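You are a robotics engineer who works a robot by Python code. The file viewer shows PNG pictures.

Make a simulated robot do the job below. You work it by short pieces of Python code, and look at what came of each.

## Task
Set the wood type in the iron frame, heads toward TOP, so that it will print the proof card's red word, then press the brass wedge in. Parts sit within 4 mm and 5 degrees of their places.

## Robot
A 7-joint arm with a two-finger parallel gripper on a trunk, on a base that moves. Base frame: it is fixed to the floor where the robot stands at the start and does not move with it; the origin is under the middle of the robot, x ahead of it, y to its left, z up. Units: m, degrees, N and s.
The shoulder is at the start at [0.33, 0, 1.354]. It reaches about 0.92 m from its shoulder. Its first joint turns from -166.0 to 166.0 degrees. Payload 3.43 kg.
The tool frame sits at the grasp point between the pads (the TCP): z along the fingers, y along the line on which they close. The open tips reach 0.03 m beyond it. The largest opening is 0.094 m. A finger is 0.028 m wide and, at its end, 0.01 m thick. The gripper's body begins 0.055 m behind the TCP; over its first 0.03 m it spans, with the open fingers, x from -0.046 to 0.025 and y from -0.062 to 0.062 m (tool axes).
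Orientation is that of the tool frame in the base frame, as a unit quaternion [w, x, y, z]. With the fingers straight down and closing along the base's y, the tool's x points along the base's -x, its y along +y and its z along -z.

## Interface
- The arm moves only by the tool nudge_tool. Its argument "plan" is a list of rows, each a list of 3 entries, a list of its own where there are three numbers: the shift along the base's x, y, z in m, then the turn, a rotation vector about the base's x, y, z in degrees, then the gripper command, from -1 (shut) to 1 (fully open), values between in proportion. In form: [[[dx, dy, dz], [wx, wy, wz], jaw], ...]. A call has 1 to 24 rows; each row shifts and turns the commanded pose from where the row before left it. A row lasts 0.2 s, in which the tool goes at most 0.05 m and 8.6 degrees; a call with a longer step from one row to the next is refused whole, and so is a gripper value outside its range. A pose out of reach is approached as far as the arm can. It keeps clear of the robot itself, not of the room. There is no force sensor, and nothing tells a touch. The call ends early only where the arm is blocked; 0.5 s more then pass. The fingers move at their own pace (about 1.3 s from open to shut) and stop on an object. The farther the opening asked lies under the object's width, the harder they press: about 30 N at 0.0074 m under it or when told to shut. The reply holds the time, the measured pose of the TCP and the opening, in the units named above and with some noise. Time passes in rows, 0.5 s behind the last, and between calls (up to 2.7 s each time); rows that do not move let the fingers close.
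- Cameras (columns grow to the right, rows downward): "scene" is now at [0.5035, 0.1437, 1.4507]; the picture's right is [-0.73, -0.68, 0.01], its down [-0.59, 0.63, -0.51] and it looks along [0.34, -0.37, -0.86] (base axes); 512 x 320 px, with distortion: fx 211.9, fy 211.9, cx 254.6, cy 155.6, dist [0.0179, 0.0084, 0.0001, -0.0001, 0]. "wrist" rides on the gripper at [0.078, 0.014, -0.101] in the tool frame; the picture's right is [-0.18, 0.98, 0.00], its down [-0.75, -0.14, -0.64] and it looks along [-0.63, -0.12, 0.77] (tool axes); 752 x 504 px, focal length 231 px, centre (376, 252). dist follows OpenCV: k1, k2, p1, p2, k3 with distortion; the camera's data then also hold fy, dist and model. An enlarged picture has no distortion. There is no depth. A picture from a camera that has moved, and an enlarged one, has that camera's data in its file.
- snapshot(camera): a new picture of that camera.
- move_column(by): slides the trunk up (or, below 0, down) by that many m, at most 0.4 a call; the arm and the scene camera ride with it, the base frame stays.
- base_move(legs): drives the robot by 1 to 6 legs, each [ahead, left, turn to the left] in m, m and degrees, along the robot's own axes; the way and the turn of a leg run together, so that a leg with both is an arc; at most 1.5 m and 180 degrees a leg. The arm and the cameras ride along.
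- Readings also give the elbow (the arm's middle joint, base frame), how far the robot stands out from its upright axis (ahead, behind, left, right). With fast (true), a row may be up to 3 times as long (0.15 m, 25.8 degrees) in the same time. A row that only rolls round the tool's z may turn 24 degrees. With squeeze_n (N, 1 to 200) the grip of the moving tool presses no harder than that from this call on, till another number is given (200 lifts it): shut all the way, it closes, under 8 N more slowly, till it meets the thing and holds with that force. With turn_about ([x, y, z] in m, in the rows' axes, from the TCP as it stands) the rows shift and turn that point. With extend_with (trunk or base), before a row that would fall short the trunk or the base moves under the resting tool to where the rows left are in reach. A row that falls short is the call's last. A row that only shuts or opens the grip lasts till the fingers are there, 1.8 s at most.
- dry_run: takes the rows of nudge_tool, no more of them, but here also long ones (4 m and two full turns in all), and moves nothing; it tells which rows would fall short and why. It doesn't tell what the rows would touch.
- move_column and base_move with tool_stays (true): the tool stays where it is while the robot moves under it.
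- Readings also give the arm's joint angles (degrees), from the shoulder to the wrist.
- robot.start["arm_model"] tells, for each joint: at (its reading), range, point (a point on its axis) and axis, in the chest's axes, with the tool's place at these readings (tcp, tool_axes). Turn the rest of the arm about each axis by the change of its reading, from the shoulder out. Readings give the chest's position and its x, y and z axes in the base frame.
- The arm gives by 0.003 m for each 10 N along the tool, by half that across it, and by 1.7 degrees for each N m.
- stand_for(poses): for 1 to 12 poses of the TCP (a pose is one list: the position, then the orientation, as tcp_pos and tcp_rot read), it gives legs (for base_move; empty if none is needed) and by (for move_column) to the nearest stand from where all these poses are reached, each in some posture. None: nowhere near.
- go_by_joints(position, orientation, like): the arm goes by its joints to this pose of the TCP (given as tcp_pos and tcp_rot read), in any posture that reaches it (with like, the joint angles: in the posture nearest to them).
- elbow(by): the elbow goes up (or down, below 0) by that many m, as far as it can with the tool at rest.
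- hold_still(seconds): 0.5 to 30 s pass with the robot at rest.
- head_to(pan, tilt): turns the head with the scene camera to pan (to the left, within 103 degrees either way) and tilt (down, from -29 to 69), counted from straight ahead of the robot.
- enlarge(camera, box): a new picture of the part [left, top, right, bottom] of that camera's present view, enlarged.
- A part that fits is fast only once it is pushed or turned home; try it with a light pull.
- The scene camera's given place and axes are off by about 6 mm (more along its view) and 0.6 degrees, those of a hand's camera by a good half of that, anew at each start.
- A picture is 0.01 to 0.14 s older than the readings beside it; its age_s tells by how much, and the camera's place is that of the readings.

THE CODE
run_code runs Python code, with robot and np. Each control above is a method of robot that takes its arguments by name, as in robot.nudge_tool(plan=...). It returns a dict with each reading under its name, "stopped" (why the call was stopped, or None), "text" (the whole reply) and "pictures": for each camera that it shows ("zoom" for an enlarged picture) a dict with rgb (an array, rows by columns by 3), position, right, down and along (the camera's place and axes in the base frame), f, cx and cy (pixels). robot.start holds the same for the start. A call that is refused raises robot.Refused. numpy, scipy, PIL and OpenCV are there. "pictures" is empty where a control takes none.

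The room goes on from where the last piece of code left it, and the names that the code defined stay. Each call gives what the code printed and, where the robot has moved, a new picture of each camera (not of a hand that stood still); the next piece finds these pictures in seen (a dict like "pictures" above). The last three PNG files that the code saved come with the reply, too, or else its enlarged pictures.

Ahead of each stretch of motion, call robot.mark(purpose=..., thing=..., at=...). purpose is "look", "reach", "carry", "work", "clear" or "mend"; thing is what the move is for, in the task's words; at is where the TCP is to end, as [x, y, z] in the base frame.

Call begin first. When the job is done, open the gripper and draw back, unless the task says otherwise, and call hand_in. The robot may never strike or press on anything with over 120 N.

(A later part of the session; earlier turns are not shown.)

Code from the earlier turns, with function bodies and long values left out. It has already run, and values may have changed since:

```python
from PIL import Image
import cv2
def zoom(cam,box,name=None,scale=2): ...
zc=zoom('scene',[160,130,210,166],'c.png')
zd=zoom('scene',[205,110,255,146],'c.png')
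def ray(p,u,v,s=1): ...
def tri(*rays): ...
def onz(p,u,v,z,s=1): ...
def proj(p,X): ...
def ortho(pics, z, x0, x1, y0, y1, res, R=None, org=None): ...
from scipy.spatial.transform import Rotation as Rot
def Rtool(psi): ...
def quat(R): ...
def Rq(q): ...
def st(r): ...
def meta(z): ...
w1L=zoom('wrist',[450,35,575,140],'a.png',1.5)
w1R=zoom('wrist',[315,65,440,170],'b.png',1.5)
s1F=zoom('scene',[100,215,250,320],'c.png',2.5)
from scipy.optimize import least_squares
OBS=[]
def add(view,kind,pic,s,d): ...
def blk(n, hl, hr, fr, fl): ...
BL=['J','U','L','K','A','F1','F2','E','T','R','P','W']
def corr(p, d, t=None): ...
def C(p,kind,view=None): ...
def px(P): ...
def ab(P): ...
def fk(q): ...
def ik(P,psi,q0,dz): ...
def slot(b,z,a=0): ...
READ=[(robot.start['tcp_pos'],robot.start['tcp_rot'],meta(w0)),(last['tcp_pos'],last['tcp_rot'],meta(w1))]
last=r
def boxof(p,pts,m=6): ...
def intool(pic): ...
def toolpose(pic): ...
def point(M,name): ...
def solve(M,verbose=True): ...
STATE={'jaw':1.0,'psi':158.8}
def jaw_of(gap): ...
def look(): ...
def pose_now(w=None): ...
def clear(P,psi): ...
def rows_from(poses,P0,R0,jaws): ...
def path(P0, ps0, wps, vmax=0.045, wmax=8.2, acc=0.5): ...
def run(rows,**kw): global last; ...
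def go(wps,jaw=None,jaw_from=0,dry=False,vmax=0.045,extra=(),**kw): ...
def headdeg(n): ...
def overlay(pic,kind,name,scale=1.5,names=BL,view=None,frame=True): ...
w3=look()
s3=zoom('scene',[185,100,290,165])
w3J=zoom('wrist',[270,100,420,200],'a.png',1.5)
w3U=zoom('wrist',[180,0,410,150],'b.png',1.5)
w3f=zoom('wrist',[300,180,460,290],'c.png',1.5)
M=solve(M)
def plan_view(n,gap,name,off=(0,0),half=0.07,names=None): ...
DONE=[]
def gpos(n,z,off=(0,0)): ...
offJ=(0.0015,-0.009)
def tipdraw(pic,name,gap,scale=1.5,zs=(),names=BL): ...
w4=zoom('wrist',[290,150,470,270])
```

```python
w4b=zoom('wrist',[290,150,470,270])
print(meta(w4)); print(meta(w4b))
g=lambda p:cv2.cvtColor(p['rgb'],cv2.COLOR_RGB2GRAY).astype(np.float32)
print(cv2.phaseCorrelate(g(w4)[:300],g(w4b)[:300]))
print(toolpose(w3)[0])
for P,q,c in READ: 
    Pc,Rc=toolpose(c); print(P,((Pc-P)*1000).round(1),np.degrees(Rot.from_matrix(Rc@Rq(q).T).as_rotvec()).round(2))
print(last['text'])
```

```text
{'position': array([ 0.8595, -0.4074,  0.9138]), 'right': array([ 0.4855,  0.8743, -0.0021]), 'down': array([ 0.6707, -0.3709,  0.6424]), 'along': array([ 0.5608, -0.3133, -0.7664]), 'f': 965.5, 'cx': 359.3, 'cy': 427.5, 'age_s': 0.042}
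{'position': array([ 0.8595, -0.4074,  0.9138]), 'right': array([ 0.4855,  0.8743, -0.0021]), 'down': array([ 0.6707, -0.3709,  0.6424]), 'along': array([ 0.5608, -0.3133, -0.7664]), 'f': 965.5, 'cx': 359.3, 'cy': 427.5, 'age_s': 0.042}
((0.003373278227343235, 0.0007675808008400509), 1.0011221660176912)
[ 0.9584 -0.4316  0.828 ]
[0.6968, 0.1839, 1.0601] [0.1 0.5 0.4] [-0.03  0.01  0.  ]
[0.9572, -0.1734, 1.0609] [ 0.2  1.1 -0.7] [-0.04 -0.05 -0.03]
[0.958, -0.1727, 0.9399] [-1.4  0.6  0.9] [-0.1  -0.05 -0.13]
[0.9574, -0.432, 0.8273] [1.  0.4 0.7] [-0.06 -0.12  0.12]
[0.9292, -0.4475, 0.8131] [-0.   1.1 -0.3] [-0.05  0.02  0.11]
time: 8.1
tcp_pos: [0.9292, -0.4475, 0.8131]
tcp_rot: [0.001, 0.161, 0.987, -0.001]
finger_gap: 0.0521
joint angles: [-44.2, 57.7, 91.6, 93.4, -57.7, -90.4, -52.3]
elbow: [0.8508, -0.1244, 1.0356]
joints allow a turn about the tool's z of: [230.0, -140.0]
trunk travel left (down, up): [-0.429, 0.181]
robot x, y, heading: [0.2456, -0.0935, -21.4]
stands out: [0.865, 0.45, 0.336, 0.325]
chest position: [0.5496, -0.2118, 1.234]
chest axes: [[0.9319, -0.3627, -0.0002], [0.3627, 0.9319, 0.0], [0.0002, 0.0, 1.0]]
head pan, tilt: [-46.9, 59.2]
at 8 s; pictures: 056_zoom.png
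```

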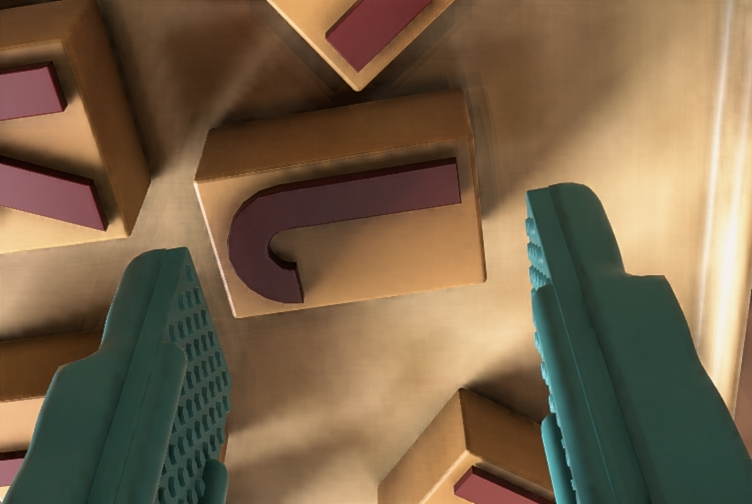

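```python
import inspect
def solve(M,verbose=True,only=None):
    M=dict(M)
    for o in OBS: M.setdefault('v_'+o[0],np.zeros(6))
    keys=list(M) if only is None else list(only); sz=np.cumsum([0]+[len(M[k]) for k in keys])
    def un(x):
        m=dict(M); m.update({k:x[sz[i]:sz[i+1]] for i,k in enumerate(keys)}); return m
    groups={}
    for o in OBS:
        if only is None or 'v_'+o[0] in only or o[6].split('.')[0] in only: groups.setdefault((o[0],o[1],o[2]['f'],o[2]['cx'],o[2]['cy']),[]).append(o)
    def res(x,det=False):
        m=un(x); out=[]; info=[]
        for g,os_ in groups.items():
            p=corr(os_[0][2],m['c'+g[1]],m['v_'+g[0]] if g[0]!='t' else None)
            X=np.array([point(m,o[6]) for o in os_])
            uv=proj(p,X)
            ob=np.array([[(o[3]+.5)/o[5]-.5,(o[4]+.5)/o[5]-.5] for o in os_])
            e=(uv-ob)*os_[0][5]
            sig=np.hypot(2,0.0002*p['f']*os_[0][5]/((X-p['position'])@p['along']))
            out.append((e/sig[:,None]).ravel())
            if det: info+= [(o[0],o[6],ee,s_) for o,ee,s_ in zip(os_,e,sig)]
        if det: return info
        out.append(m['cs']/np.array([.004,.004,.007,.007,.007,.007])); out.append(m['cw']/np.array([.0025,.0025,.004,.004,.004,.004]))
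        out.append((m['g']-[0.014,0.0005,0.03])/[0.002,0.001,0.0007])
        for k in keys:
            if k.startswith('v_'): out.append(m[k]/(np.array([.001]*3+[.0025]*3) if k[2]=='w' else np.array([.0005]*3+[.001]*3)))
        return np.concatenate(out)
    s=least_squares(res,np.concatenate([M[k] for k in keys]),loss='soft_l1',f_scale=2,x_scale=0.001,max_nfev=25)
    m=un(s.x); info=res(s.x,True)
    cov=np.linalg.pinv(s.jac.T@s.jac); sdv=np.sqrt(np.diag(cov)); sd={k:sdv[sz[i]:sz[i+1]] for i,k in enumerate(keys)}
    if verbose:
        print('rms %.2f'%np.sqrt(np.mean([e@e/s_**2 for _,_,e,s_ in info])),'bad',[(a,b,e.round(1)) for a,b,e,s_ in info if np.linalg.norm(e)>3*s_])
        for k in keys:
            if k in BL:
                if verbose>1 or only: print(k,m[k][:2],'head %.1f w %.1f'%(np.degrees(m[k][2]),m[k][3]*1000))
            elif k.startswith('v_'): print(k,(m[k]*1000).round(1),end='; ')
            else: print(k,m[k],'sd',sd[k])
        print()
    return m
def truepose(pic,view):
    return toolpose(corr(pic,np.zeros(6),M['v_'+view]))
def rel(n,pic,view,quiet=False):
    P,R=truepose(pic,view); c=R.T@(np.r_[M[n][:2],M['Wz'][1] if n=='W' else M['z'][1]]-P)
    h=R.T@np.array([np.cos(M[n][2]),np.sin(M[n][2]),0])
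    if not quiet: print(n,'top centre in tool mm',(c*1000).round(1),'head angle in tool %.1f'%np.degrees(np.arctan2(h[1],h[0])))
    return c,h
add('w4','w',w4,1.5,{**blk('J',(706,205),(730,423),(353,477),(291,273)),'J.hl_b':(694,131),'J.fl_b':(314,194),'U.hl':(537,138),'R.fl':(195,354),'R.fr':(94,60),'R.fl_b':(227,270),'K.hr':(700,678),'K.hr_b':(693,582)})
add('t','w',intool(w4),1.5,{'g.+.-.521':(280,369),'g.-.-.521':(348,572),'g.+.+.521':(789,286)})
OBS[:]=[o for o in OBS if o[6]!='g.-.+.939']
import time;t0=time.time()
M=solve(M,2); print(time.time()-t0)
for n in 'JRT': rel(n,w4,'w4')
print(truepose(w4,'w4')[0],truepose(w3,'w3')[0],gpos('J',0.7993,offJ))
```

```text
rms 0.97 bad [('s0', 'E.hr', array([ 6.8, -2.7])), ('w0', 'E.hr', array([3.7, 6.3])), ('s2', 'P.hl', array([1.2, 7. ]))]
f [ 0.9769 -0.0853 -0.3732  0.7668  0.3088  0.0198  0.0459  0.0168  0.0254] sd [0.001  0.0007 0.0018 0.0015 0.0005 0.0002 0.0002 0.0002 0.0002]
z [0.0442 0.7759 0.7561 0.7522] sd [0.0001 0.0015 0.0015 0.0016]
Wz [0.0434 0.7825] sd [0.0004 0.0019]
cs [-0.004   0.0002  0.0045  0.0078 -0.0051  0.0038] sd [0.0015 0.0013 0.0016 0.0016 0.002  0.0017]
cw [-0.0014 -0.0008 -0.0065  0.0002  0.0005 -0.0071] sd [0.0003 0.0006 0.0014 0.002  0.0017 0.0017]
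J [ 0.9221 -0.4465] head 71.3 w 26.3
U [ 0.8805 -0.4165] head -74.6 w 33.2
L [ 1.0921 -0.4666] head -24.6 w 27.4
K [ 1.003 -0.452] head -148.9 w 34.4
A [ 1.0526 -0.5033] head 160.6 w 37.3
F1 [ 0.7752 -0.4411] head -106.2 w 28.4
F2 [ 1.0282 -0.5557] head -5.0 w 28.3
E [ 0.7958 -0.3814] head 141.0 w 28.2
T [ 0.9407 -0.5151] head 69.7 w 31.2
R [ 0.8828 -0.4935] head -110.3 w 32.1
P [ 0.8248 -0.4719] head 69.4 w 30.3
W [ 0.9799 -0.5355] head -91.3 w 21.0
v_s1 [-0.  -0.1 -0.  -0.1  0.   0.4]; v_s0 [ 0.1  0.1  0.1 -0.  -0.5 -0.1]; v_w1 [-0.1 -0.3  0.2  0.6  0.1 -0.1]; v_w0 [ 0.1  0.2 -0.2  0.6  1.4 -0.4]; g [0.0136 0.0007 0.03  ] sd [0.0002 0.0003 0.0007]
v_w2 [ 0.1 -0.1  0.3  0.3  0.2  1.3]; v_t [-0. -0. -0. -0. -0. -0.]; v_s2 [-0.   0.   0.  -0.   0.1 -0.1]; J0 [ 0.9551 -0.4311] head 72.9 w 26.2
v_w3 [-1.1  0.  -0.3 -1.9 -0.4  1. ]; v_s3 [-0.   0.  -0.1  0.3  0.1 -0.2]; v_w4 [ 0.7  0.   0.2 -1.4 -0.6  0.8]; 
6.446844100952148
J top centre in tool mm [ 7.5 -2.4 37.2] head angle in tool 90.3
R top centre in tool mm [ 30.1 -59.4  37.3] head angle in tool -88.1
T top centre in tool mm [-31.7 -61.6  37.5] head angle in tool 92.0
[ 0.93   -0.4464  0.8131] [ 0.9573 -0.4317  0.8278] [ 0.9311 -0.448   0.7993]
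at 8 s; pictures: none, as the robot has not moved
```

```python
def report(r,tag=''):
    w=look(); P,R,ps=pose_now(w); READ.append((r['tcp_pos'],r['tcp_rot'],meta(w)))
    print(tag,'at',P,'psi %.2f'%ps,'tilt',np.degrees(R[:2,2]).round(2),'read',r['tcp_pos'],'gap',r['finger_gap'],'q',r['joint angles'],'t',r['time'],r['stopped'])
    return P,R,ps
def Z(j): return [[0,0,0],[0,0,0],float(j)]
def row(d,j,w=(0,0,0)): return [[float(a) for a in d],[float(a) for a in w],float(j)]
P,R=truepose(w4,'w4'); d=gpos('J',0.7989,offJ)-P
j=STATE['jaw']
rows=[row([d[0],d[1],-0.004],j),row([0,0,(d[2]+0.004)*0.6],j),row([0,0,(d[2]+0.004)*0.4],j),Z(j),Z(-1)]
r=run(rows,squeeze_n=20); report(r)
w5=zoom('wrist',[290,150,470,270]); overlay(w5,'w','a.png',names=['J','R','U','T','K'])
```

```text
at [ 0.9312 -0.4459  0.8002] psi 161.53 tilt [ 0.02 -0.23] read [0.9319, -0.4478, 0.7993] gap 0.0442 q [-44.1, 56.7, 92.1, 91.9, -56.7, -89.1, -51.4] t 9.9 None
at 10 s; pictures: scene, wrist, a.png
```

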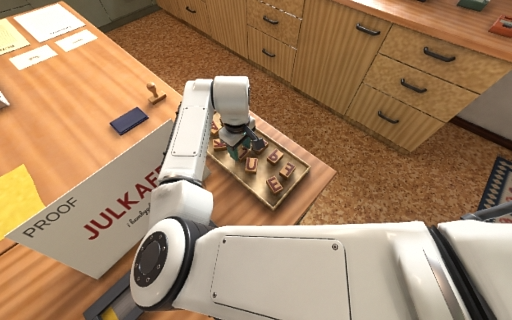

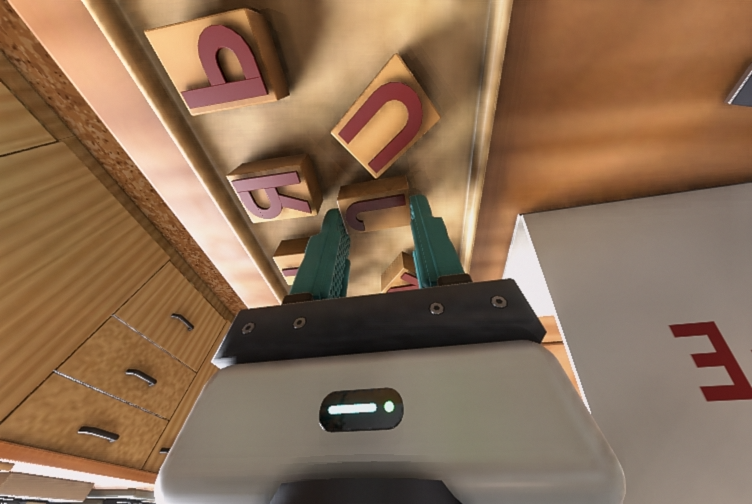

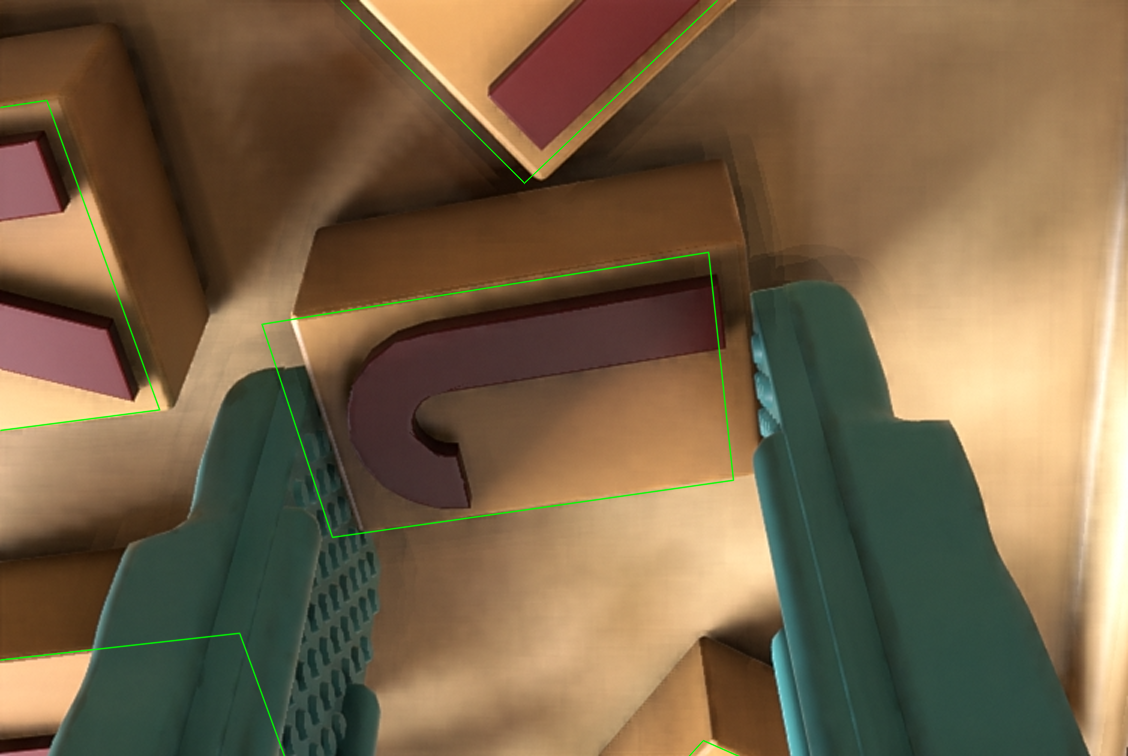

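```python
_point2=point
def point(M,name):
    if name.startswith('T3.'):
        bR,bL,aB,aA,hw=M['T3']; x,y,th,z=M['f'][:4]
        b={'R':bR,'L':bL}[name[3]]+{'a':0,'l':hw,'r':-hw}[name[4]]; a=aA if name[4]=='a' else aB
        return np.array([x+a*np.cos(th)-b*np.sin(th),y+a*np.sin(th)+b*np.cos(th),z])
    return _point2(M,name)
M['T3']=np.array([-0.035,0.035,0.029,0.043,0.007])
add('w1','w',w1R,1.5,{'T3.Rr':(787,503),'T3.Rl':(857,490),'T3.Ra':(827,569)})
add('w1','w',w1L,1.5,{'T3.Lr':(135,658),'T3.Ll':(208,644),'T3.La':(167,726)})
add('s1','s',s1F,2.5,{'T3.Ra':(652,271),'T3.Rr':(691,287),'T3.Rl':(657,318),'T3.La':(500,419),'T3.Lr':(540,434),'T3.Ll':(505,468)})
add('s0','s',zd,2,{'T3.Ra':(190,298),'T3.Rr':(244,335),'T3.Rl':(179,358)})
add('s0','s',zc,2,{'T3.La':(700,46),'T3.Lr':(751,86),'T3.Ll':(685,109)})
add('w5','w',w5,1.5,{'U.hl':(541,182),'R.fl':(170,406),'R.fr':(62,96),'R.fl_b':(208,315),'R.fr_b':(112,24),'K.hr_b':(705,635)})
M=solve(M,only=['T3','v_w5'])
print(truepose(w5,'w5')[0])
HAND={}
def hand_pts(n,x,names):
    c=x[:3]; R=Rot.from_euler('yz',[x[4],x[3]]).as_matrix() if False else Rot.from_rotvec([0,x[4],0]).as_matrix()@Rot.from_rotvec([0,0,x[3]]).as_matrix()
    Lb=M['Wz'][0] if n=='W' else M['z'][0]; H=(M['Wz'][1] if n=='W' else M['z'][1])-M['z'][2]
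    return np.array([c+R@np.array([Lb/2*{'h':1,'f':-1}[k[0]],-x[5]/2*{'l':1,'r':-1}[k[1]],H if k.endswith('_b') else 0]) for k in names])
def inhand(n,pic,s,d,sign):
    p=corr(intool(pic),M['cw']); ks=list(d); ob=np.array([(np.array(d[k])+.5)/s-.5 for k in ks])
    x0=np.array([0,0,0.023,sign*np.pi/2,0,M[n][3]])
    f=lambda x:np.r_[((proj(p,hand_pts(n,x,ks))-ob)*s/2.5).ravel(),x[1]/0.0005,(x[3]-x0[3])/0.01,x[4]/0.03,(x[5]-x0[5])/0.0004]
    q=least_squares(f,x0,x_scale=0.001); x=q.x; HAND[n]=x
    print(n,'top centre in tool mm',(x[:3]*1000).round(1),'yaw %.1f roll %.1f w %.1f'%(np.degrees(x[3]),np.degrees(x[4]),x[5]*1000),'res',(q.fun[:-4]*2.5).round(1))
    return x
xJ=inhand('J',w5,1.5,{'hl':(742,243),'fl':(291,318),'fr':(361,532),'hl_b':(724,158),'fl_b':(317,229)},1)
thf=np.degrees(M['f'][2])
def place_tcp(n,b,ztop,psi,a=0):
    return slot(b,ztop,a)-Rtool(psi)@HAND[n][:3]
print(place_tcp('J',-0.122,0.7759+0.017,thf+90))
```

```text
rms 0.80 bad []
T3 [-0.0341  0.0343  0.029   0.0441  0.0077] sd [0.0002 0.0002 0.0002 0.0003 0.0002]
v_w5 [-0.3 -1.3 -0.3 -1.4 -0.2 -0.4]; 
[ 0.9309 -0.4474  0.7999]
J top centre in tool mm [ 8.9  0.  23.8] yaw 90.0 roll 0.9 w 26.4 res [ 1.1 -0.6  0.7 -0.2 -0.  -0.4 -0.8  0.7 -1.3  0.7]
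[ 0.9291 -0.2072  0.8167]
at 10 s; pictures: none, as the robot has not moved
```

```python
CMD={'P':np.array([0.9310,-0.4477,0.7995]),'psi':161.45}
def go(wps,jaw=None,jaw_from=0,dry=False,vmax=0.045,extra=(),pre=(),**kw):
    P0,ps0=CMD['P'].copy(),CMD['psi']
    P1=P0+sum((np.array(r_[0]) for r_ in pre),np.zeros(3))
    D=path(P1,ps0,wps,vmax)
    cl=min(clear(d[:3],d[3]) for d in D)
    j0=pre[-1][2] if pre else STATE['jaw']
    jaws=[j0 if (jaw is None or i<jaw_from) else jaw for i in range(len(D))]
    rows=list(pre)+rows_from([(d[:3],Rtool(d[3])) for d in D],P1,Rtool(ps0),jaws)+list(extra)
    print('rows',len(rows),'card clearance %.3f'%cl)
    if dry:
        print(D.round(3)); print(robot.dry_run(plan=rows[:24])['text']); return
    assert cl>0.012
    r=run(rows,**kw); CMD['P']=P0+np.sum([r_[0] for r_ in rows],0); CMD['psi']=STATE['psi']=D[-1][3]
    P,R,ps=report(r); print('cmd',CMD['P'],'cam-cmd',((P-CMD['P'])*1000).round(1),'read-cmd',((r['tcp_pos']-CMD['P'])*1000).round(1))
    return r
def step(rows,**kw):
    r=run(rows,**kw); CMD['P']=CMD['P']+np.sum([r_[0] for r_ in rows],0); CMD['psi']+=sum(r_[1][2] for r_ in rows); STATE['psi']=CMD['psi']
    P,R,ps=report(r); print('cmd',CMD['P'],'cam-cmd',((P-CMD['P'])*1000).round(1),'read-cmd',((r['tcp_pos']-CMD['P'])*1000).round(1))
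    return r
def carry_wps(n,b,psi,zh=0.017,zc=0.842,via=None):
    P0,ps0=CMD['P'],CMD['psi']; T=place_tcp(n,b,M['z'][1]+zh,psi)
    u=(T-P0); u[2]=0; u/=np.linalg.norm(u)
    w=[(np.r_[P0[:2]+u[:2]*0.001,P0[2]+0.028],ps0)]
    if via is None: w.append((np.r_[(P0[:2]+T[:2])/2,zc],(ps0+psi)/2))
    else: w+=via
    w+=[(np.r_[T[:2]-u[:2]*0.012,T[2]+0.014],psi),(T,psi)]
    return w
robot.mark(purpose='carry',thing='wood type J',at=[float(a) for a in place_tcp('J',-0.1235,0.7759,thf+90)])
wps=carry_wps('J',-0.1215,thf+90)
go(wps,dry=True)
r=go(wps)
w6=look(); overlay(w6,'w','a.png',names=[])
```

```text
rows 15 card clearance 0.045
[[  0.931  -0.447   0.82  161.45 ]
 [  0.931  -0.429   0.835 155.295]
 [  0.931  -0.409   0.838 147.678]
 [  0.931  -0.389   0.84  140.061]
 [  0.93   -0.37    0.841 132.444]
 [  0.93   -0.351   0.842 124.827]
 [  0.93   -0.333   0.842 117.21 ]
 [  0.93   -0.315   0.842 109.593]
 [  0.93   -0.302   0.842 101.976]
 [  0.93   -0.29    0.841  94.359]
 [  0.93   -0.277   0.84   86.742]
 [  0.93   -0.263   0.838  79.125]
 [  0.93   -0.243   0.835  71.508]
 [  0.929  -0.216   0.828  68.617]
 [  0.929  -0.207   0.817  68.617]]
every row is in reach
rows 15 card clearance 0.045
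 at [ 0.9292 -0.208   0.8179] psi 68.68 tilt [ 0.01 -0.25] read [0.9296, -0.2084, 0.8176] gap 0.0442 q [-77.2, 76.4, 112.6, 105.7, -70.0, -72.7, 55.7] t 13.9 None
cmd [ 0.9293 -0.2068  0.8167] cam-cmd [-0.1 -1.3  1.2] read-cmd [ 0.3 -1.6  0.9]
at 14 s; pictures: scene, wrist, a.png
```

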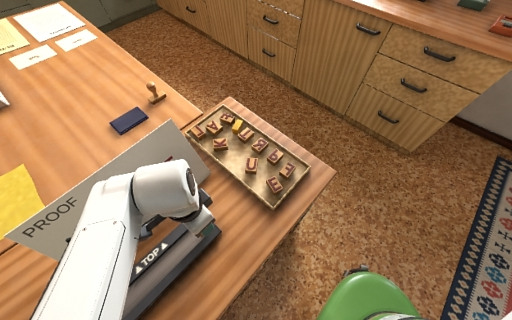

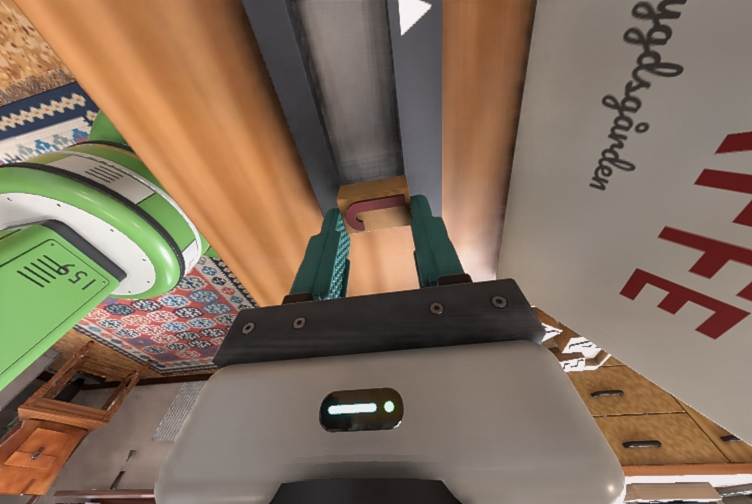

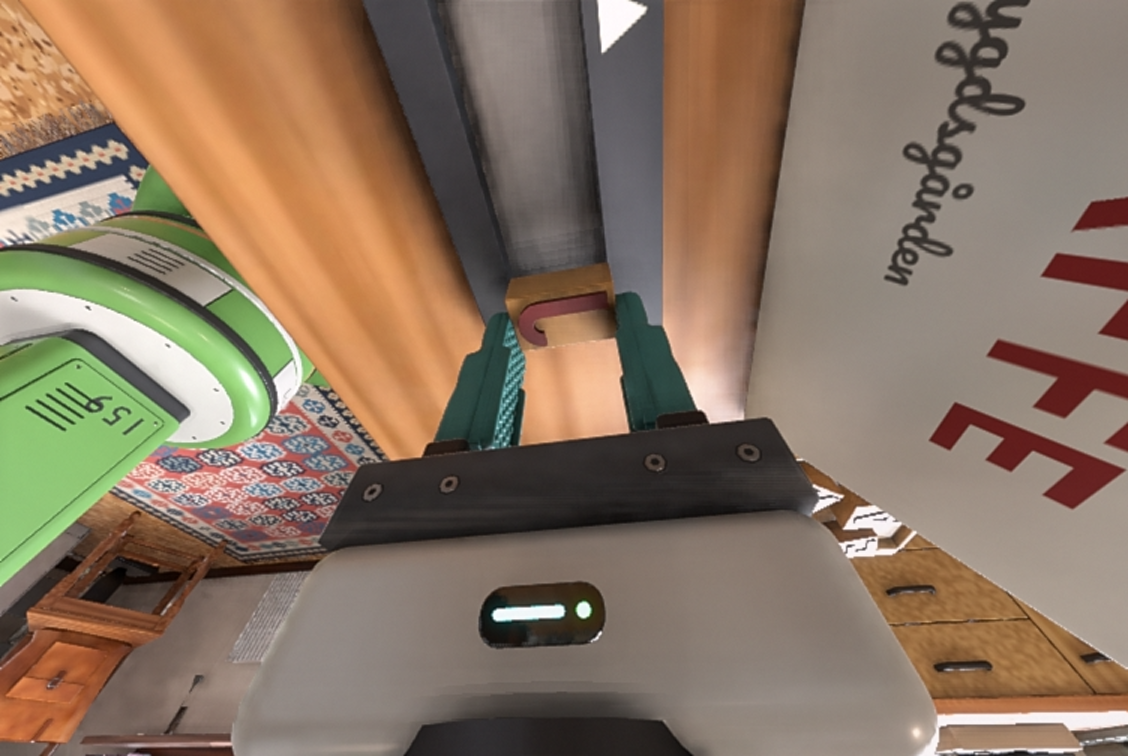

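```python
def overlay(pic,kind,name,scale=1.5,names=BL,view=None,frame=True,extra=()):
    p=C(pic,kind,view); im=cv2.resize(pic['rgb'],None,fx=scale,fy=scale,interpolation=cv2.INTER_CUBIC)
    def dr(pts,col):
        pts=np.array(list(pts)+[pts[0]])
        for a,b in zip(pts[:-1],pts[1:]):
            L=np.linspace(a,b,60); L=L[((L-p['position'])@p['along'])>0.03]
            if len(L)<2: continue
            uv=(proj(p,L)+.5)*scale-.5; uv=uv[np.abs(uv).max(1)<5e3]
            for i in range(0,len(uv)-1,2): cv2.polylines(im,[np.round(uv[i:i+2]*16).astype(np.int32)],False,col,1,cv2.LINE_AA,4)
    for n in names: dr([point(M,n+'.'+k) for k in ('hl','hr','fr','fl')],(0,255,0))
    if frame:
        dr([point(M,'f.'+k) for k in ('oNL','oFL','oFR','oNR')],(0,255,255)); dr([point(M,'f.'+k) for k in ('sNL','sFL','iFR','iNR')],(0,255,255))
        for s in 'RL': dr([point(M,'T3.'+s+k) for k in 'alr'],(255,0,0))
    for e in extra: dr(e,(255,255,0))
    Image.fromarray(im).save(name)
w6a=zoom('wrist',[240,0,460,147],'a.png',1.5)
w6b=zoom('wrist',[290,130,470,250],'b.png',1.5)
s6=zoom('scene',[160,195,240,255],'c.png',2.5)
```

```text
at 14 s; pictures: a.png, b.png, c.png
```

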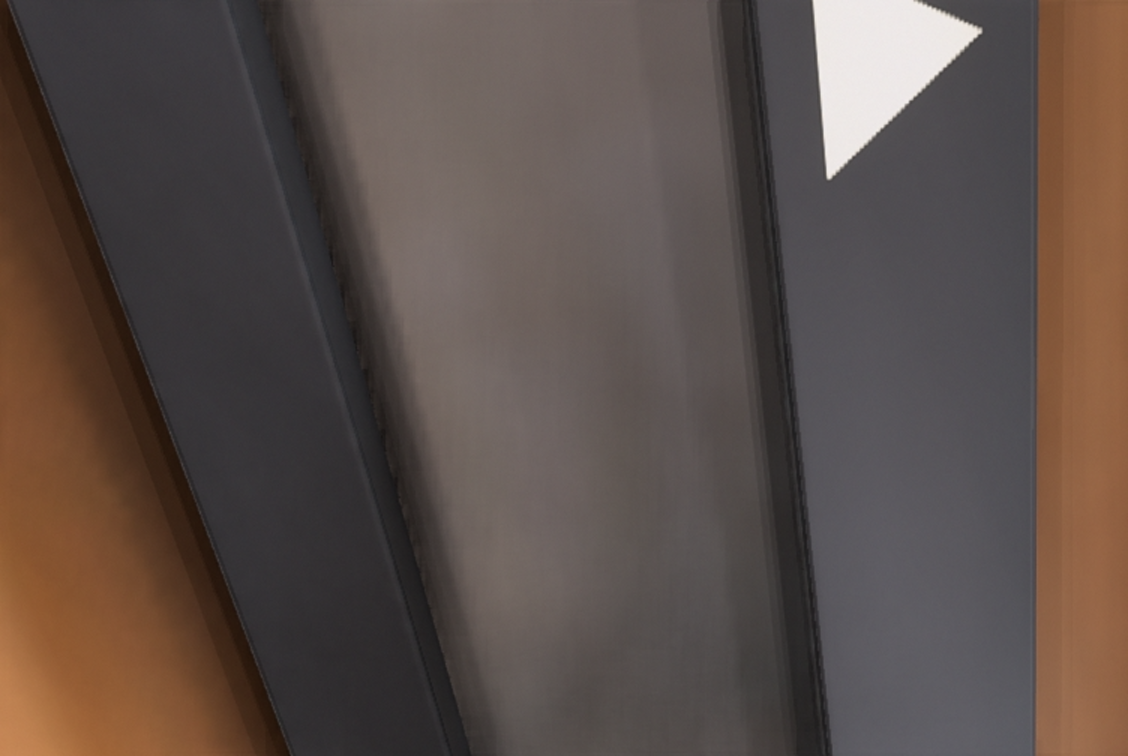

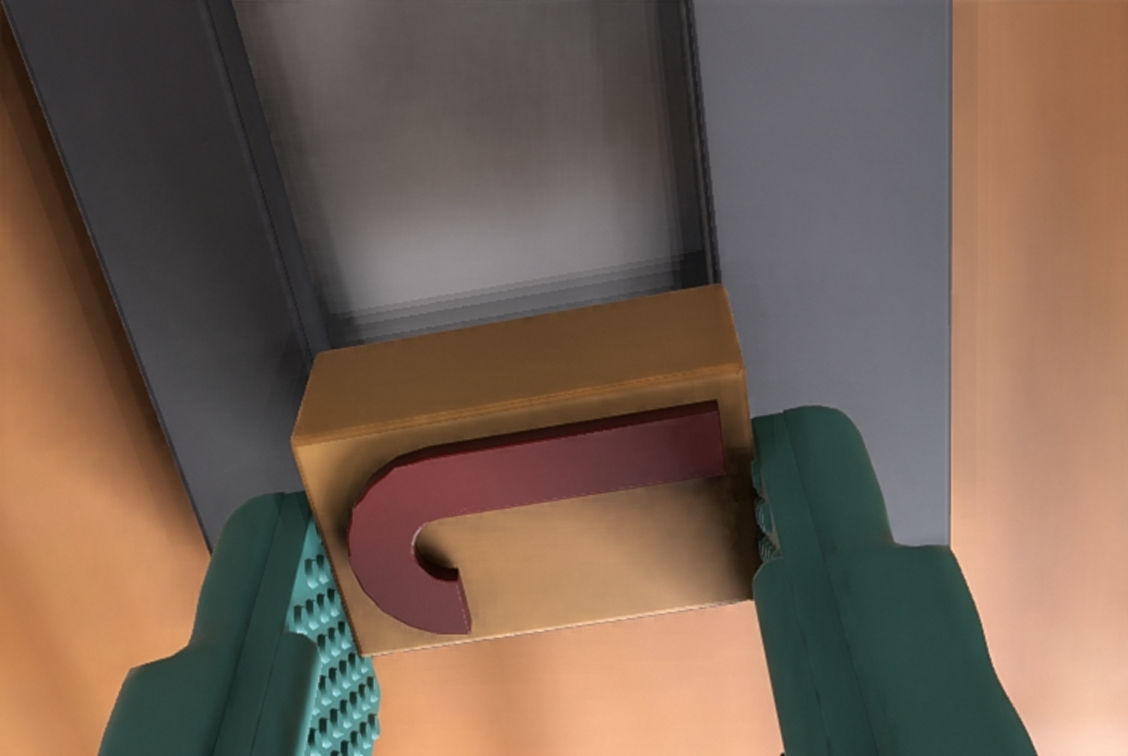

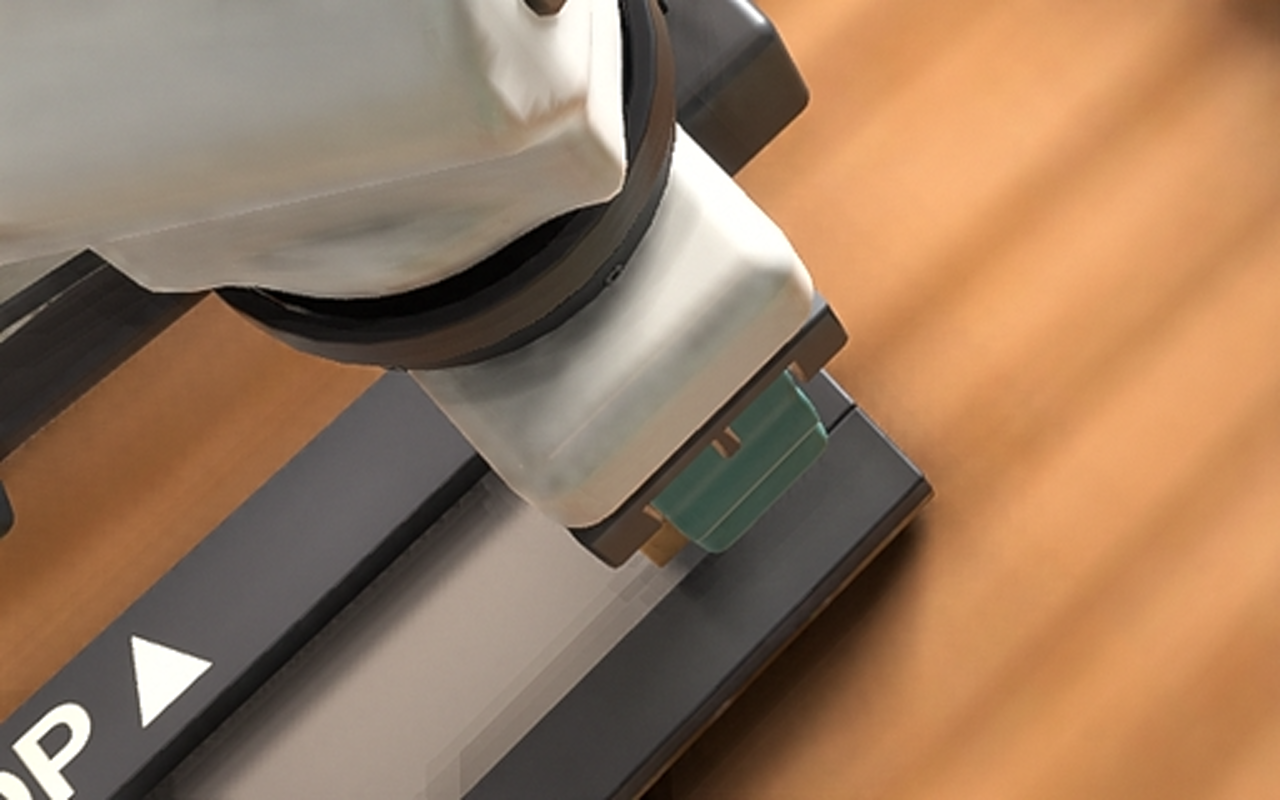

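```python
def lineAB(m,name):
    k=name.split('.')[1]; x,y,th,z,Lo,wN,Wi,eR,wF=m['f']
    a={'oN':-Wi/2-wN,'iN':-Wi/2,'iF':Wi/2,'oF':Wi/2+wF,'bN':-Wi/2+0.0002,'bF':Wi/2-0.0002}[k]
    if k[0]=='b': z=m['zfl'][0]
    return np.array([x+a*np.cos(th),y+a*np.sin(th),z]),np.array([-np.sin(th),np.cos(th),0])
M['zfl']=np.array([0.756])
def solve(M,verbose=True,only=None):
    M=dict(M)
    for o in OBS: M.setdefault('v_'+o[0],np.zeros(6))
    keys=list(M) if only is None else list(only); sz=np.cumsum([0]+[len(M[k]) for k in keys])
    def un(x):
        m=dict(M); m.update({k:x[sz[i]:sz[i+1]] for i,k in enumerate(keys)}); return m
    groups={}
    for o in OBS:
        if only is None or 'v_'+o[0] in only or o[6].split('.')[0] in only: groups.setdefault((o[0],o[1],o[2]['f'],o[2]['cx'],o[2]['cy']),[]).append(o)
    def res(x,det=False):
        m=un(x); out=[]; info=[]
        for g,os_ in groups.items():
            p=corr(os_[0][2],m['c'+g[1]],m['v_'+g[0]] if g[0]!='t' else None)
            X=[]
            for o in os_:
                if o[6].startswith('ln.'):
                    A,u=lineAB(m,o[6]); c,d=ray(p,o[3],o[4],o[5]); w=A-c; b=u@d
                    X.append(A+u*(b*(d@w)-u@w)/(1-b*b))
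                else: X.append(point(m,o[6]))
            X=np.array(X); uv=proj(p,X)
            ob=np.array([[(o[3]+.5)/o[5]-.5,(o[4]+.5)/o[5]-.5] for o in os_])
            e=(uv-ob)*os_[0][5]
            sig=np.hypot(2,0.0002*p['f']*os_[0][5]/((X-p['position'])@p['along']))
            out.append((e/sig[:,None]).ravel())
            if det: info+= [(o[0],o[6],ee,s_) for o,ee,s_ in zip(os_,e,sig)]
        if det: return info
        out.append(m['cs']/np.array([.004,.004,.007,.007,.007,.007])); out.append(m['cw']/np.array([.0025,.0025,.004,.004,.004,.004]))
        out.append((m['g']-[0.014,0.0005,0.03])/[0.002,0.001,0.0007]); out.append((m['zfl']-m['z'][2])/0.003)
        for k in keys:
            if k.startswith('v_'): out.append(m[k]/(np.array([.001]*3+[.0025]*3) if k[2]=='w' else np.array([.0005]*3+[.001]*3)))
        return np.concatenate(out)
    s=least_squares(res,np.concatenate([M[k] for k in keys]),loss='soft_l1',f_scale=2,x_scale=0.001,max_nfev=20)
    m=un(s.x); info=res(s.x,True)
    cov=np.linalg.pinv(s.jac.T@s.jac); sdv=np.sqrt(np.diag(cov)); sd={k:sdv[sz[i]:sz[i+1]] for i,k in enumerate(keys)}
    if verbose:
        print('rms %.2f'%np.sqrt(np.mean([e@e/s_**2 for _,_,e,s_ in info])),'bad',[(a,b,e.round(1)) for a,b,e,s_ in info if np.linalg.norm(e)>3*s_])
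        for k in keys:
            if k in BL:
                if verbose>1 or only: print(k,m[k][:2],'ab',fab(m[k],m).round(1),'head %.1f w %.1f'%(np.degrees(m[k][2]),m[k][3]*1000))
            elif k.startswith('v_'): print(k,(m[k]*1000).round(1),end='; ')
            else: print(k,m[k],'sd',sd[k])
        print()
    return m
def fab(P,m=None):
    x,y,th=(m or M)['f'][:3]; d=np.array(P[:2])-[x,y]
    return np.array([d@[np.cos(th),np.sin(th)],d@[-np.sin(th),np.cos(th)]])*1000
def addl(view,pic,s,d):
    for k,L in d.items():
        for i,uv in enumerate(L): add(view,'w',pic,s,{'ln.%s.%d'%(k,i):uv})
addl('w6',w6a,1.5,{'oN':[(12,0),(289,756)],'iN':[(228,0),(449,750)],'iF':[(752,0),(828,750)],'oF':[(1038,0),(1037,750)],'bN':[(470,750)]})
add('w6','w',w6a,1.5,{'T3.Ra':(983,31),'T3.Rr':(828,181)})
addl('w6',w6b,1.5,{'oN':[(4,0),(208,550)],'iN':[(207,0),(308,360)],'iF':[(690,0),(717,280)],'oF':[(952,0),(951,540)],'bN':[(234,0),(327,320)]})
add('s6','s',s6,2.5,{'T3.Ra':(132,634),'T3.Rr':(212,664),'T3.Rl':(143,728),'f.oNR':(925,477),'f.sNR':(857,404),'f.oNR_b':(934,493)})
M=solve(M)
xJ=inhand('J',w6b,1.5,{'hl':(744,367),'fl':(291,442),'fr':(361,657),'hl_b':(723,283),'fl_b':(316,352)},1)
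def held(n,pic,view):
    P,R=truepose(pic,view); x=HAND[n]; out={}
    ks=['hl','hr','fr','fl','hl_b','hr_b','fr_b','fl_b']; W=hand_pts(n,x,ks)@R.T+P
    for k,w in zip(ks[4:],W[4:]): print(k,fab(w).round(1),'above wall %.1f'%((w[2]-M['f'][3])*1000),'above floor %.1f'%((w[2]-M['zfl'][0])*1000))
    h=W[0]+W[1]-W[2]-W[3]; yaw=(np.degrees(np.arctan2(h[1],h[0])-M['f'][2])+180)%360-180
    c=W[4:].mean(0); print('bottom centre',fab(c).round(2),'yaw err %.2f'%yaw,'true-cmd',((P-CMD['P'])*1000).round(1),'tips above wall %.1f'%((P[2]-0.03-M['f'][3])*1000))
    return fab(c)/1000,c[2],yaw
held('J',w6b,'w6'); print('right wall b',(-M['f'][4]/2+M['f'][7])*1000)
```

```text
rms 0.94 bad [('s0', 'E.hr', array([ 6.9, -2.8])), ('w0', 'E.hr', array([3.7, 6.3])), ('s2', 'P.hl', array([1.2, 7. ]))]
f [ 0.9765 -0.085  -0.3728  0.7675  0.3086  0.0196  0.046   0.0168  0.0253] sd [0.0007 0.0006 0.0017 0.0012 0.0005 0.0001 0.0002 0.0002 0.0002]
z [0.0442 0.7765 0.7566 0.7528] sd [0.0001 0.0012 0.0012 0.0014]
Wz [0.0433 0.7831] sd [0.0004 0.0017]
cs [-0.0043  0.0002  0.0044  0.0074 -0.0047  0.0031] sd [0.0013 0.0012 0.0014 0.0016 0.0018 0.0016]
cw [-0.0014 -0.0006 -0.0068  0.0008  0.0009 -0.0075] sd [0.0003 0.0005 0.0011 0.0019 0.0017 0.0016]
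v_s1 [ 0.  -0.1 -0.  -0.1 -0.   0.3]; v_s0 [ 0.2  0.   0.2 -0.1 -0.6 -0.2]; v_w1 [-0.2 -0.3  0.2  0.8  0.  -0.2]; v_w0 [ 0.2  0.1 -0.1  0.6  0.9 -0.6]; g [0.0136 0.0008 0.0301] sd [0.0001 0.0002 0.0007]
v_w2 [0.  0.  0.4 0.4 0.2 1.1]; v_t [ 0. -0. -0.  0.  0.  0.]; v_s2 [-0.1  0.1  0.  -0.   0.1 -0.1]; v_w3 [-1.1  0.4 -0.2 -1.5 -0.4  1.2]; v_s3 [-0.   0.  -0.1  0.3  0.1 -0.2]; v_w4 [ 0.7  0.4  0.3 -1.  -0.6  1. ]; T3 [-0.0341  0.0343  0.0288  0.0438  0.0076] sd [0.0002 0.0002 0.0002 0.0002 0.0001]
v_w5 [-0.3 -0.9 -0.2 -1.1 -0.2 -0.3]; zfl [0.7567] sd [0.0016]
v_w6 [ 0.2 -0.1 -0.3  1.2 -0.7  0.8]; v_s6 [-0.1  0.  -0.1  0.   0.3  0.2]; 
J top centre in tool mm [ 9.3  0.1 23.2] yaw 90.1 roll 0.9 w 26.4 res [-0.3 -0.2  0.4 -0.3 -0.5 -0.6  0.6 -0.1 -0.6  1.3]
hl_b [  23.4 -108.9] above wall 7.2 above floor 18.0
hr_b [  23.4 -135.3] above wall 6.8 above floor 17.6
fr_b [ -20.8 -135.3] above wall 6.7 above floor 17.5
fl_b [ -20.8 -108.9] above wall 7.1 above floor 17.9
bottom centre [   1.29 -122.12] yaw err 0.03 true-cmd [ 0.3 -1.3  0.8] tips above wall 20.1
right wall b -137.45563861423045
at 14 s; pictures: none, as the robot has not moved
```

```python
def dab(da,db,dz):
    th=M['f'][2]; return np.array([da*np.cos(th)-db*np.sin(th),da*np.sin(th)+db*np.cos(th),dz])
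r=step([row(dab(-0.0013,0,-0.004),-1),row(dab(0,0,-0.002),-1)])
w7a=zoom('wrist',[240,0,460,147],'a.png',1.5)
w7b=zoom('wrist',[290,130,470,250],'b.png',1.5)
def edge_auto(view,pic,edges=('oN','oF'),rng_mm=2.5,show=None):
    # finds the frame's outer edges near their predicted place; returns sample points
    p=C(pic,'w',view if 'v_'+view in M else None); im=cv2.GaussianBlur(pic['rgb'].astype(np.float32),(0,0),1.0); h,w=im.shape[:2]; out={}
    for k in edges:
        A,u=lineAB(M,'ln.'+k); nrm=np.array([u[1],-u[0],0]); pts=[]
        for b in np.arange(-0.15,0.15,0.003):
            X=A+u*b
            if (X-p['position'])@p['along']<0.03: continue
            t=np.linspace(-rng_mm,rng_mm,101)*1e-3; uv=proj(p,X+np.outer(t,nrm)).astype(np.float32)
            if uv.min()<3 or uv[:,0].max()>w-4 or uv[:,1].max()>h-4: continue
            pr=cv2.remap(im,uv[:,:1],uv[:,1:],cv2.INTER_LINEAR)[:,0]
            pts.append((b,pr,uv))
        out[k]=pts
    return out
```

```text
at [ 0.9266 -0.2078  0.8111] psi 68.77 tilt [-0.04 -0.2 ] read [0.927, -0.2069, 0.81] gap 0.0442 q [-77.3, 75.8, 113.2, 105.3, -69.2, -72.3, 55.7] t 14.6 None
cmd [ 0.9281 -0.2063  0.8107] cam-cmd [-1.5 -1.5  0.3] read-cmd [-1.1 -0.6 -0.7]
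at 15 s; pictures: scene, wrist, a.png, b.png
```

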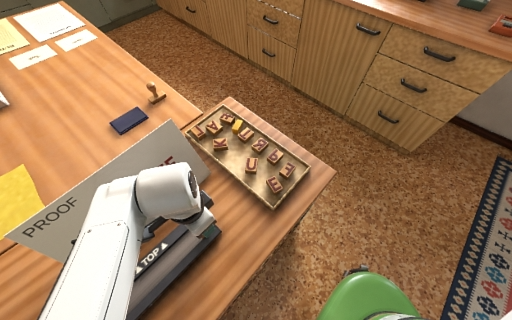

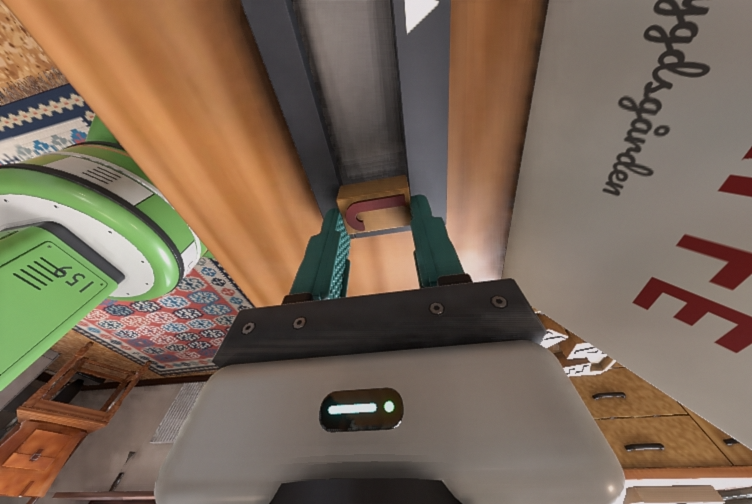

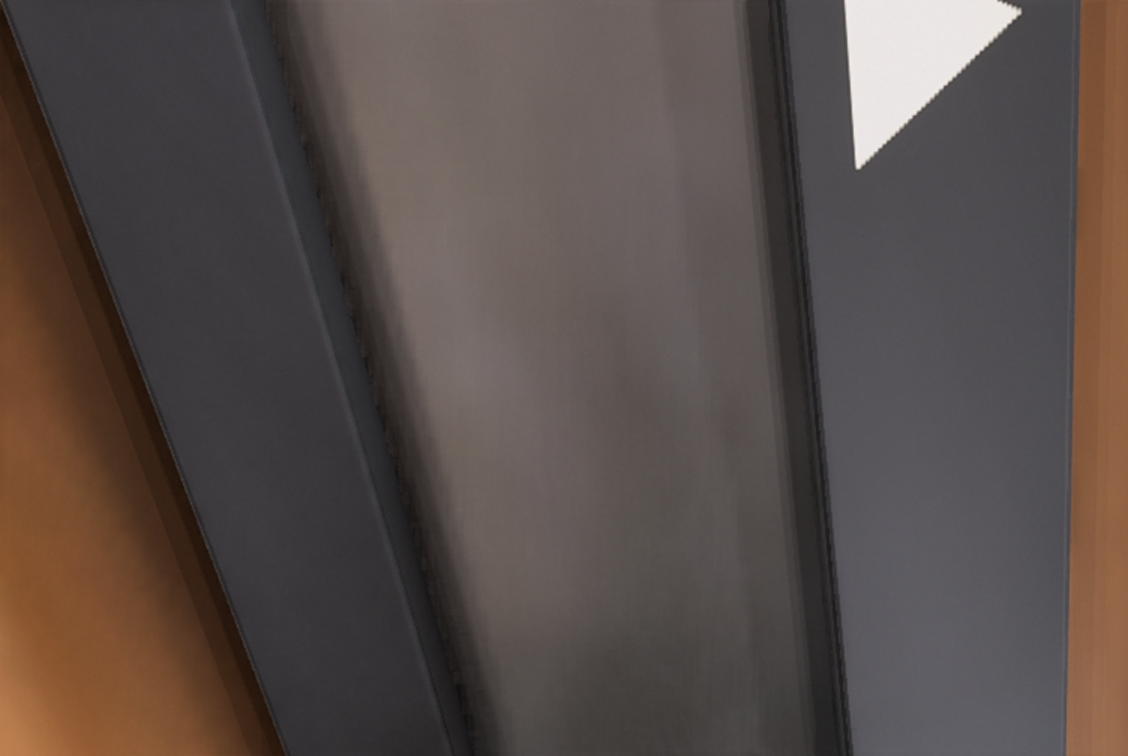

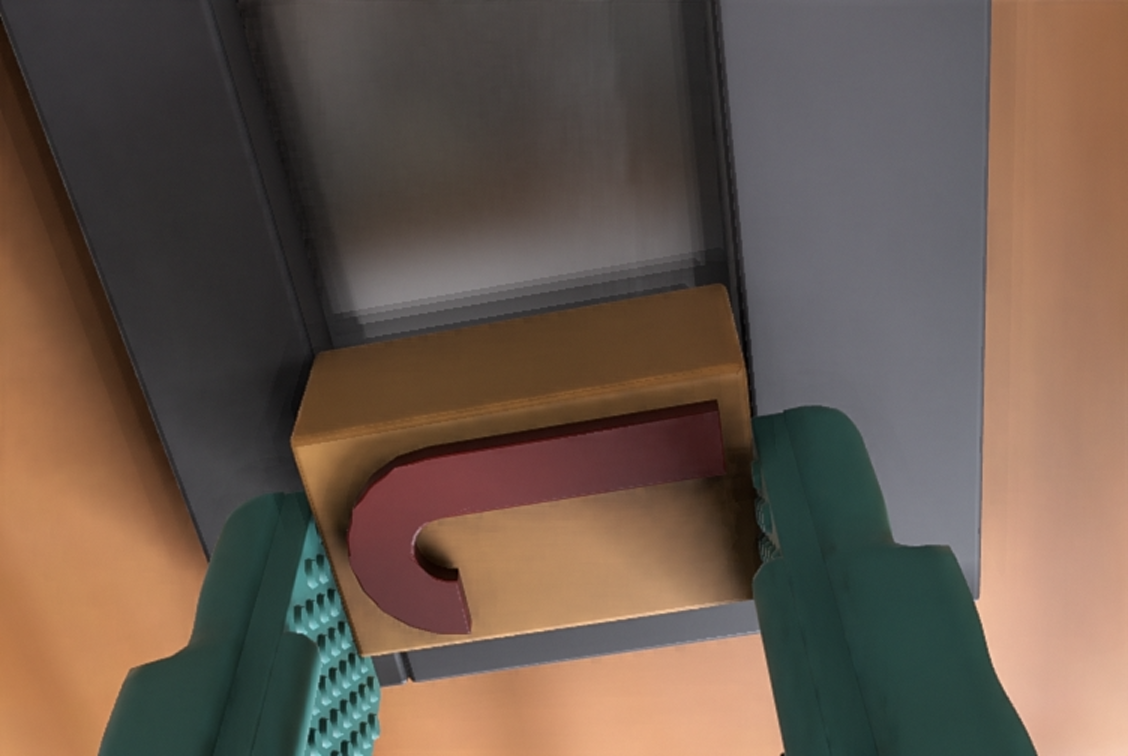

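```python
addl('w7',w7a,1.5,{'oN':[(7,0),(286,756)],'iN':[(231,0),(458,750)],'iF':[(781,0),(848,750)],'oF':[(1081,0),(1066,750)]})
add('w7','w',w7a,1.5,{'T3.Ra':(1022,12),'T3.Rr':(858,170)})
addl('w7',w7b,1.5,{'oN':[(0,8),(205,555)],'iN':[(207,0),(311,350)],'iF':[(715,0),(748,350)],'oF':[(991,0),(982,540)]})
add('w7','w',w7b,1.5,{'f.sNR':(409,681),'f.oFR':(979,599)})
M=solve(M,only=['v_w7'])
held('J',w7b,'w7')
```

```text
rms 0.90 bad []
v_w7 [ 1.   0.4 -0.1  0.4 -1.2  0.2]; 
hl_b [  21.4 -109. ] above wall 0.5 above floor 11.3
hr_b [  21.4 -135.4] above wall 0.1 above floor 10.9
fr_b [ -22.8 -135.4] above wall 0.1 above floor 10.9
fl_b [ -22.8 -109. ] above wall 0.4 above floor 11.2
bottom centre [  -0.72 -122.2 ] yaw err 0.08 true-cmd [-0.4 -1.1  0.1] tips above wall 13.4
at 15 s; pictures: none, as the robot has not moved
```

```python
r=step([row(dab(0.0006,0,0),-1),row(dab(0,0,-0.002),-1),row(dab(0,0,-0.004),-1),row(dab(0,-0.0005,-0.0035),-1),row(dab(0,-0.0005,-0.0013),-1)])
w8a=zoom('wrist',[240,0,460,147],'a.png',1.5)
w8b=zoom('wrist',[290,130,470,250],'b.png',1.5)
```

```text
at [ 0.9267 -0.2099  0.8019] psi 68.72 tilt [-0.04 -0.09] read [0.9275, -0.2094, 0.8] gap 0.0442 q [-77.0, 74.8, 113.9, 104.2, -68.3, -71.7, 56.0] t 16.0 None
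cmd [ 0.9283 -0.2074  0.7999] cam-cmd [-1.6 -2.5  2. ] read-cmd [-0.8 -2.   0.1]
at 16 s; pictures: scene, wrist, a.png, b.png
```

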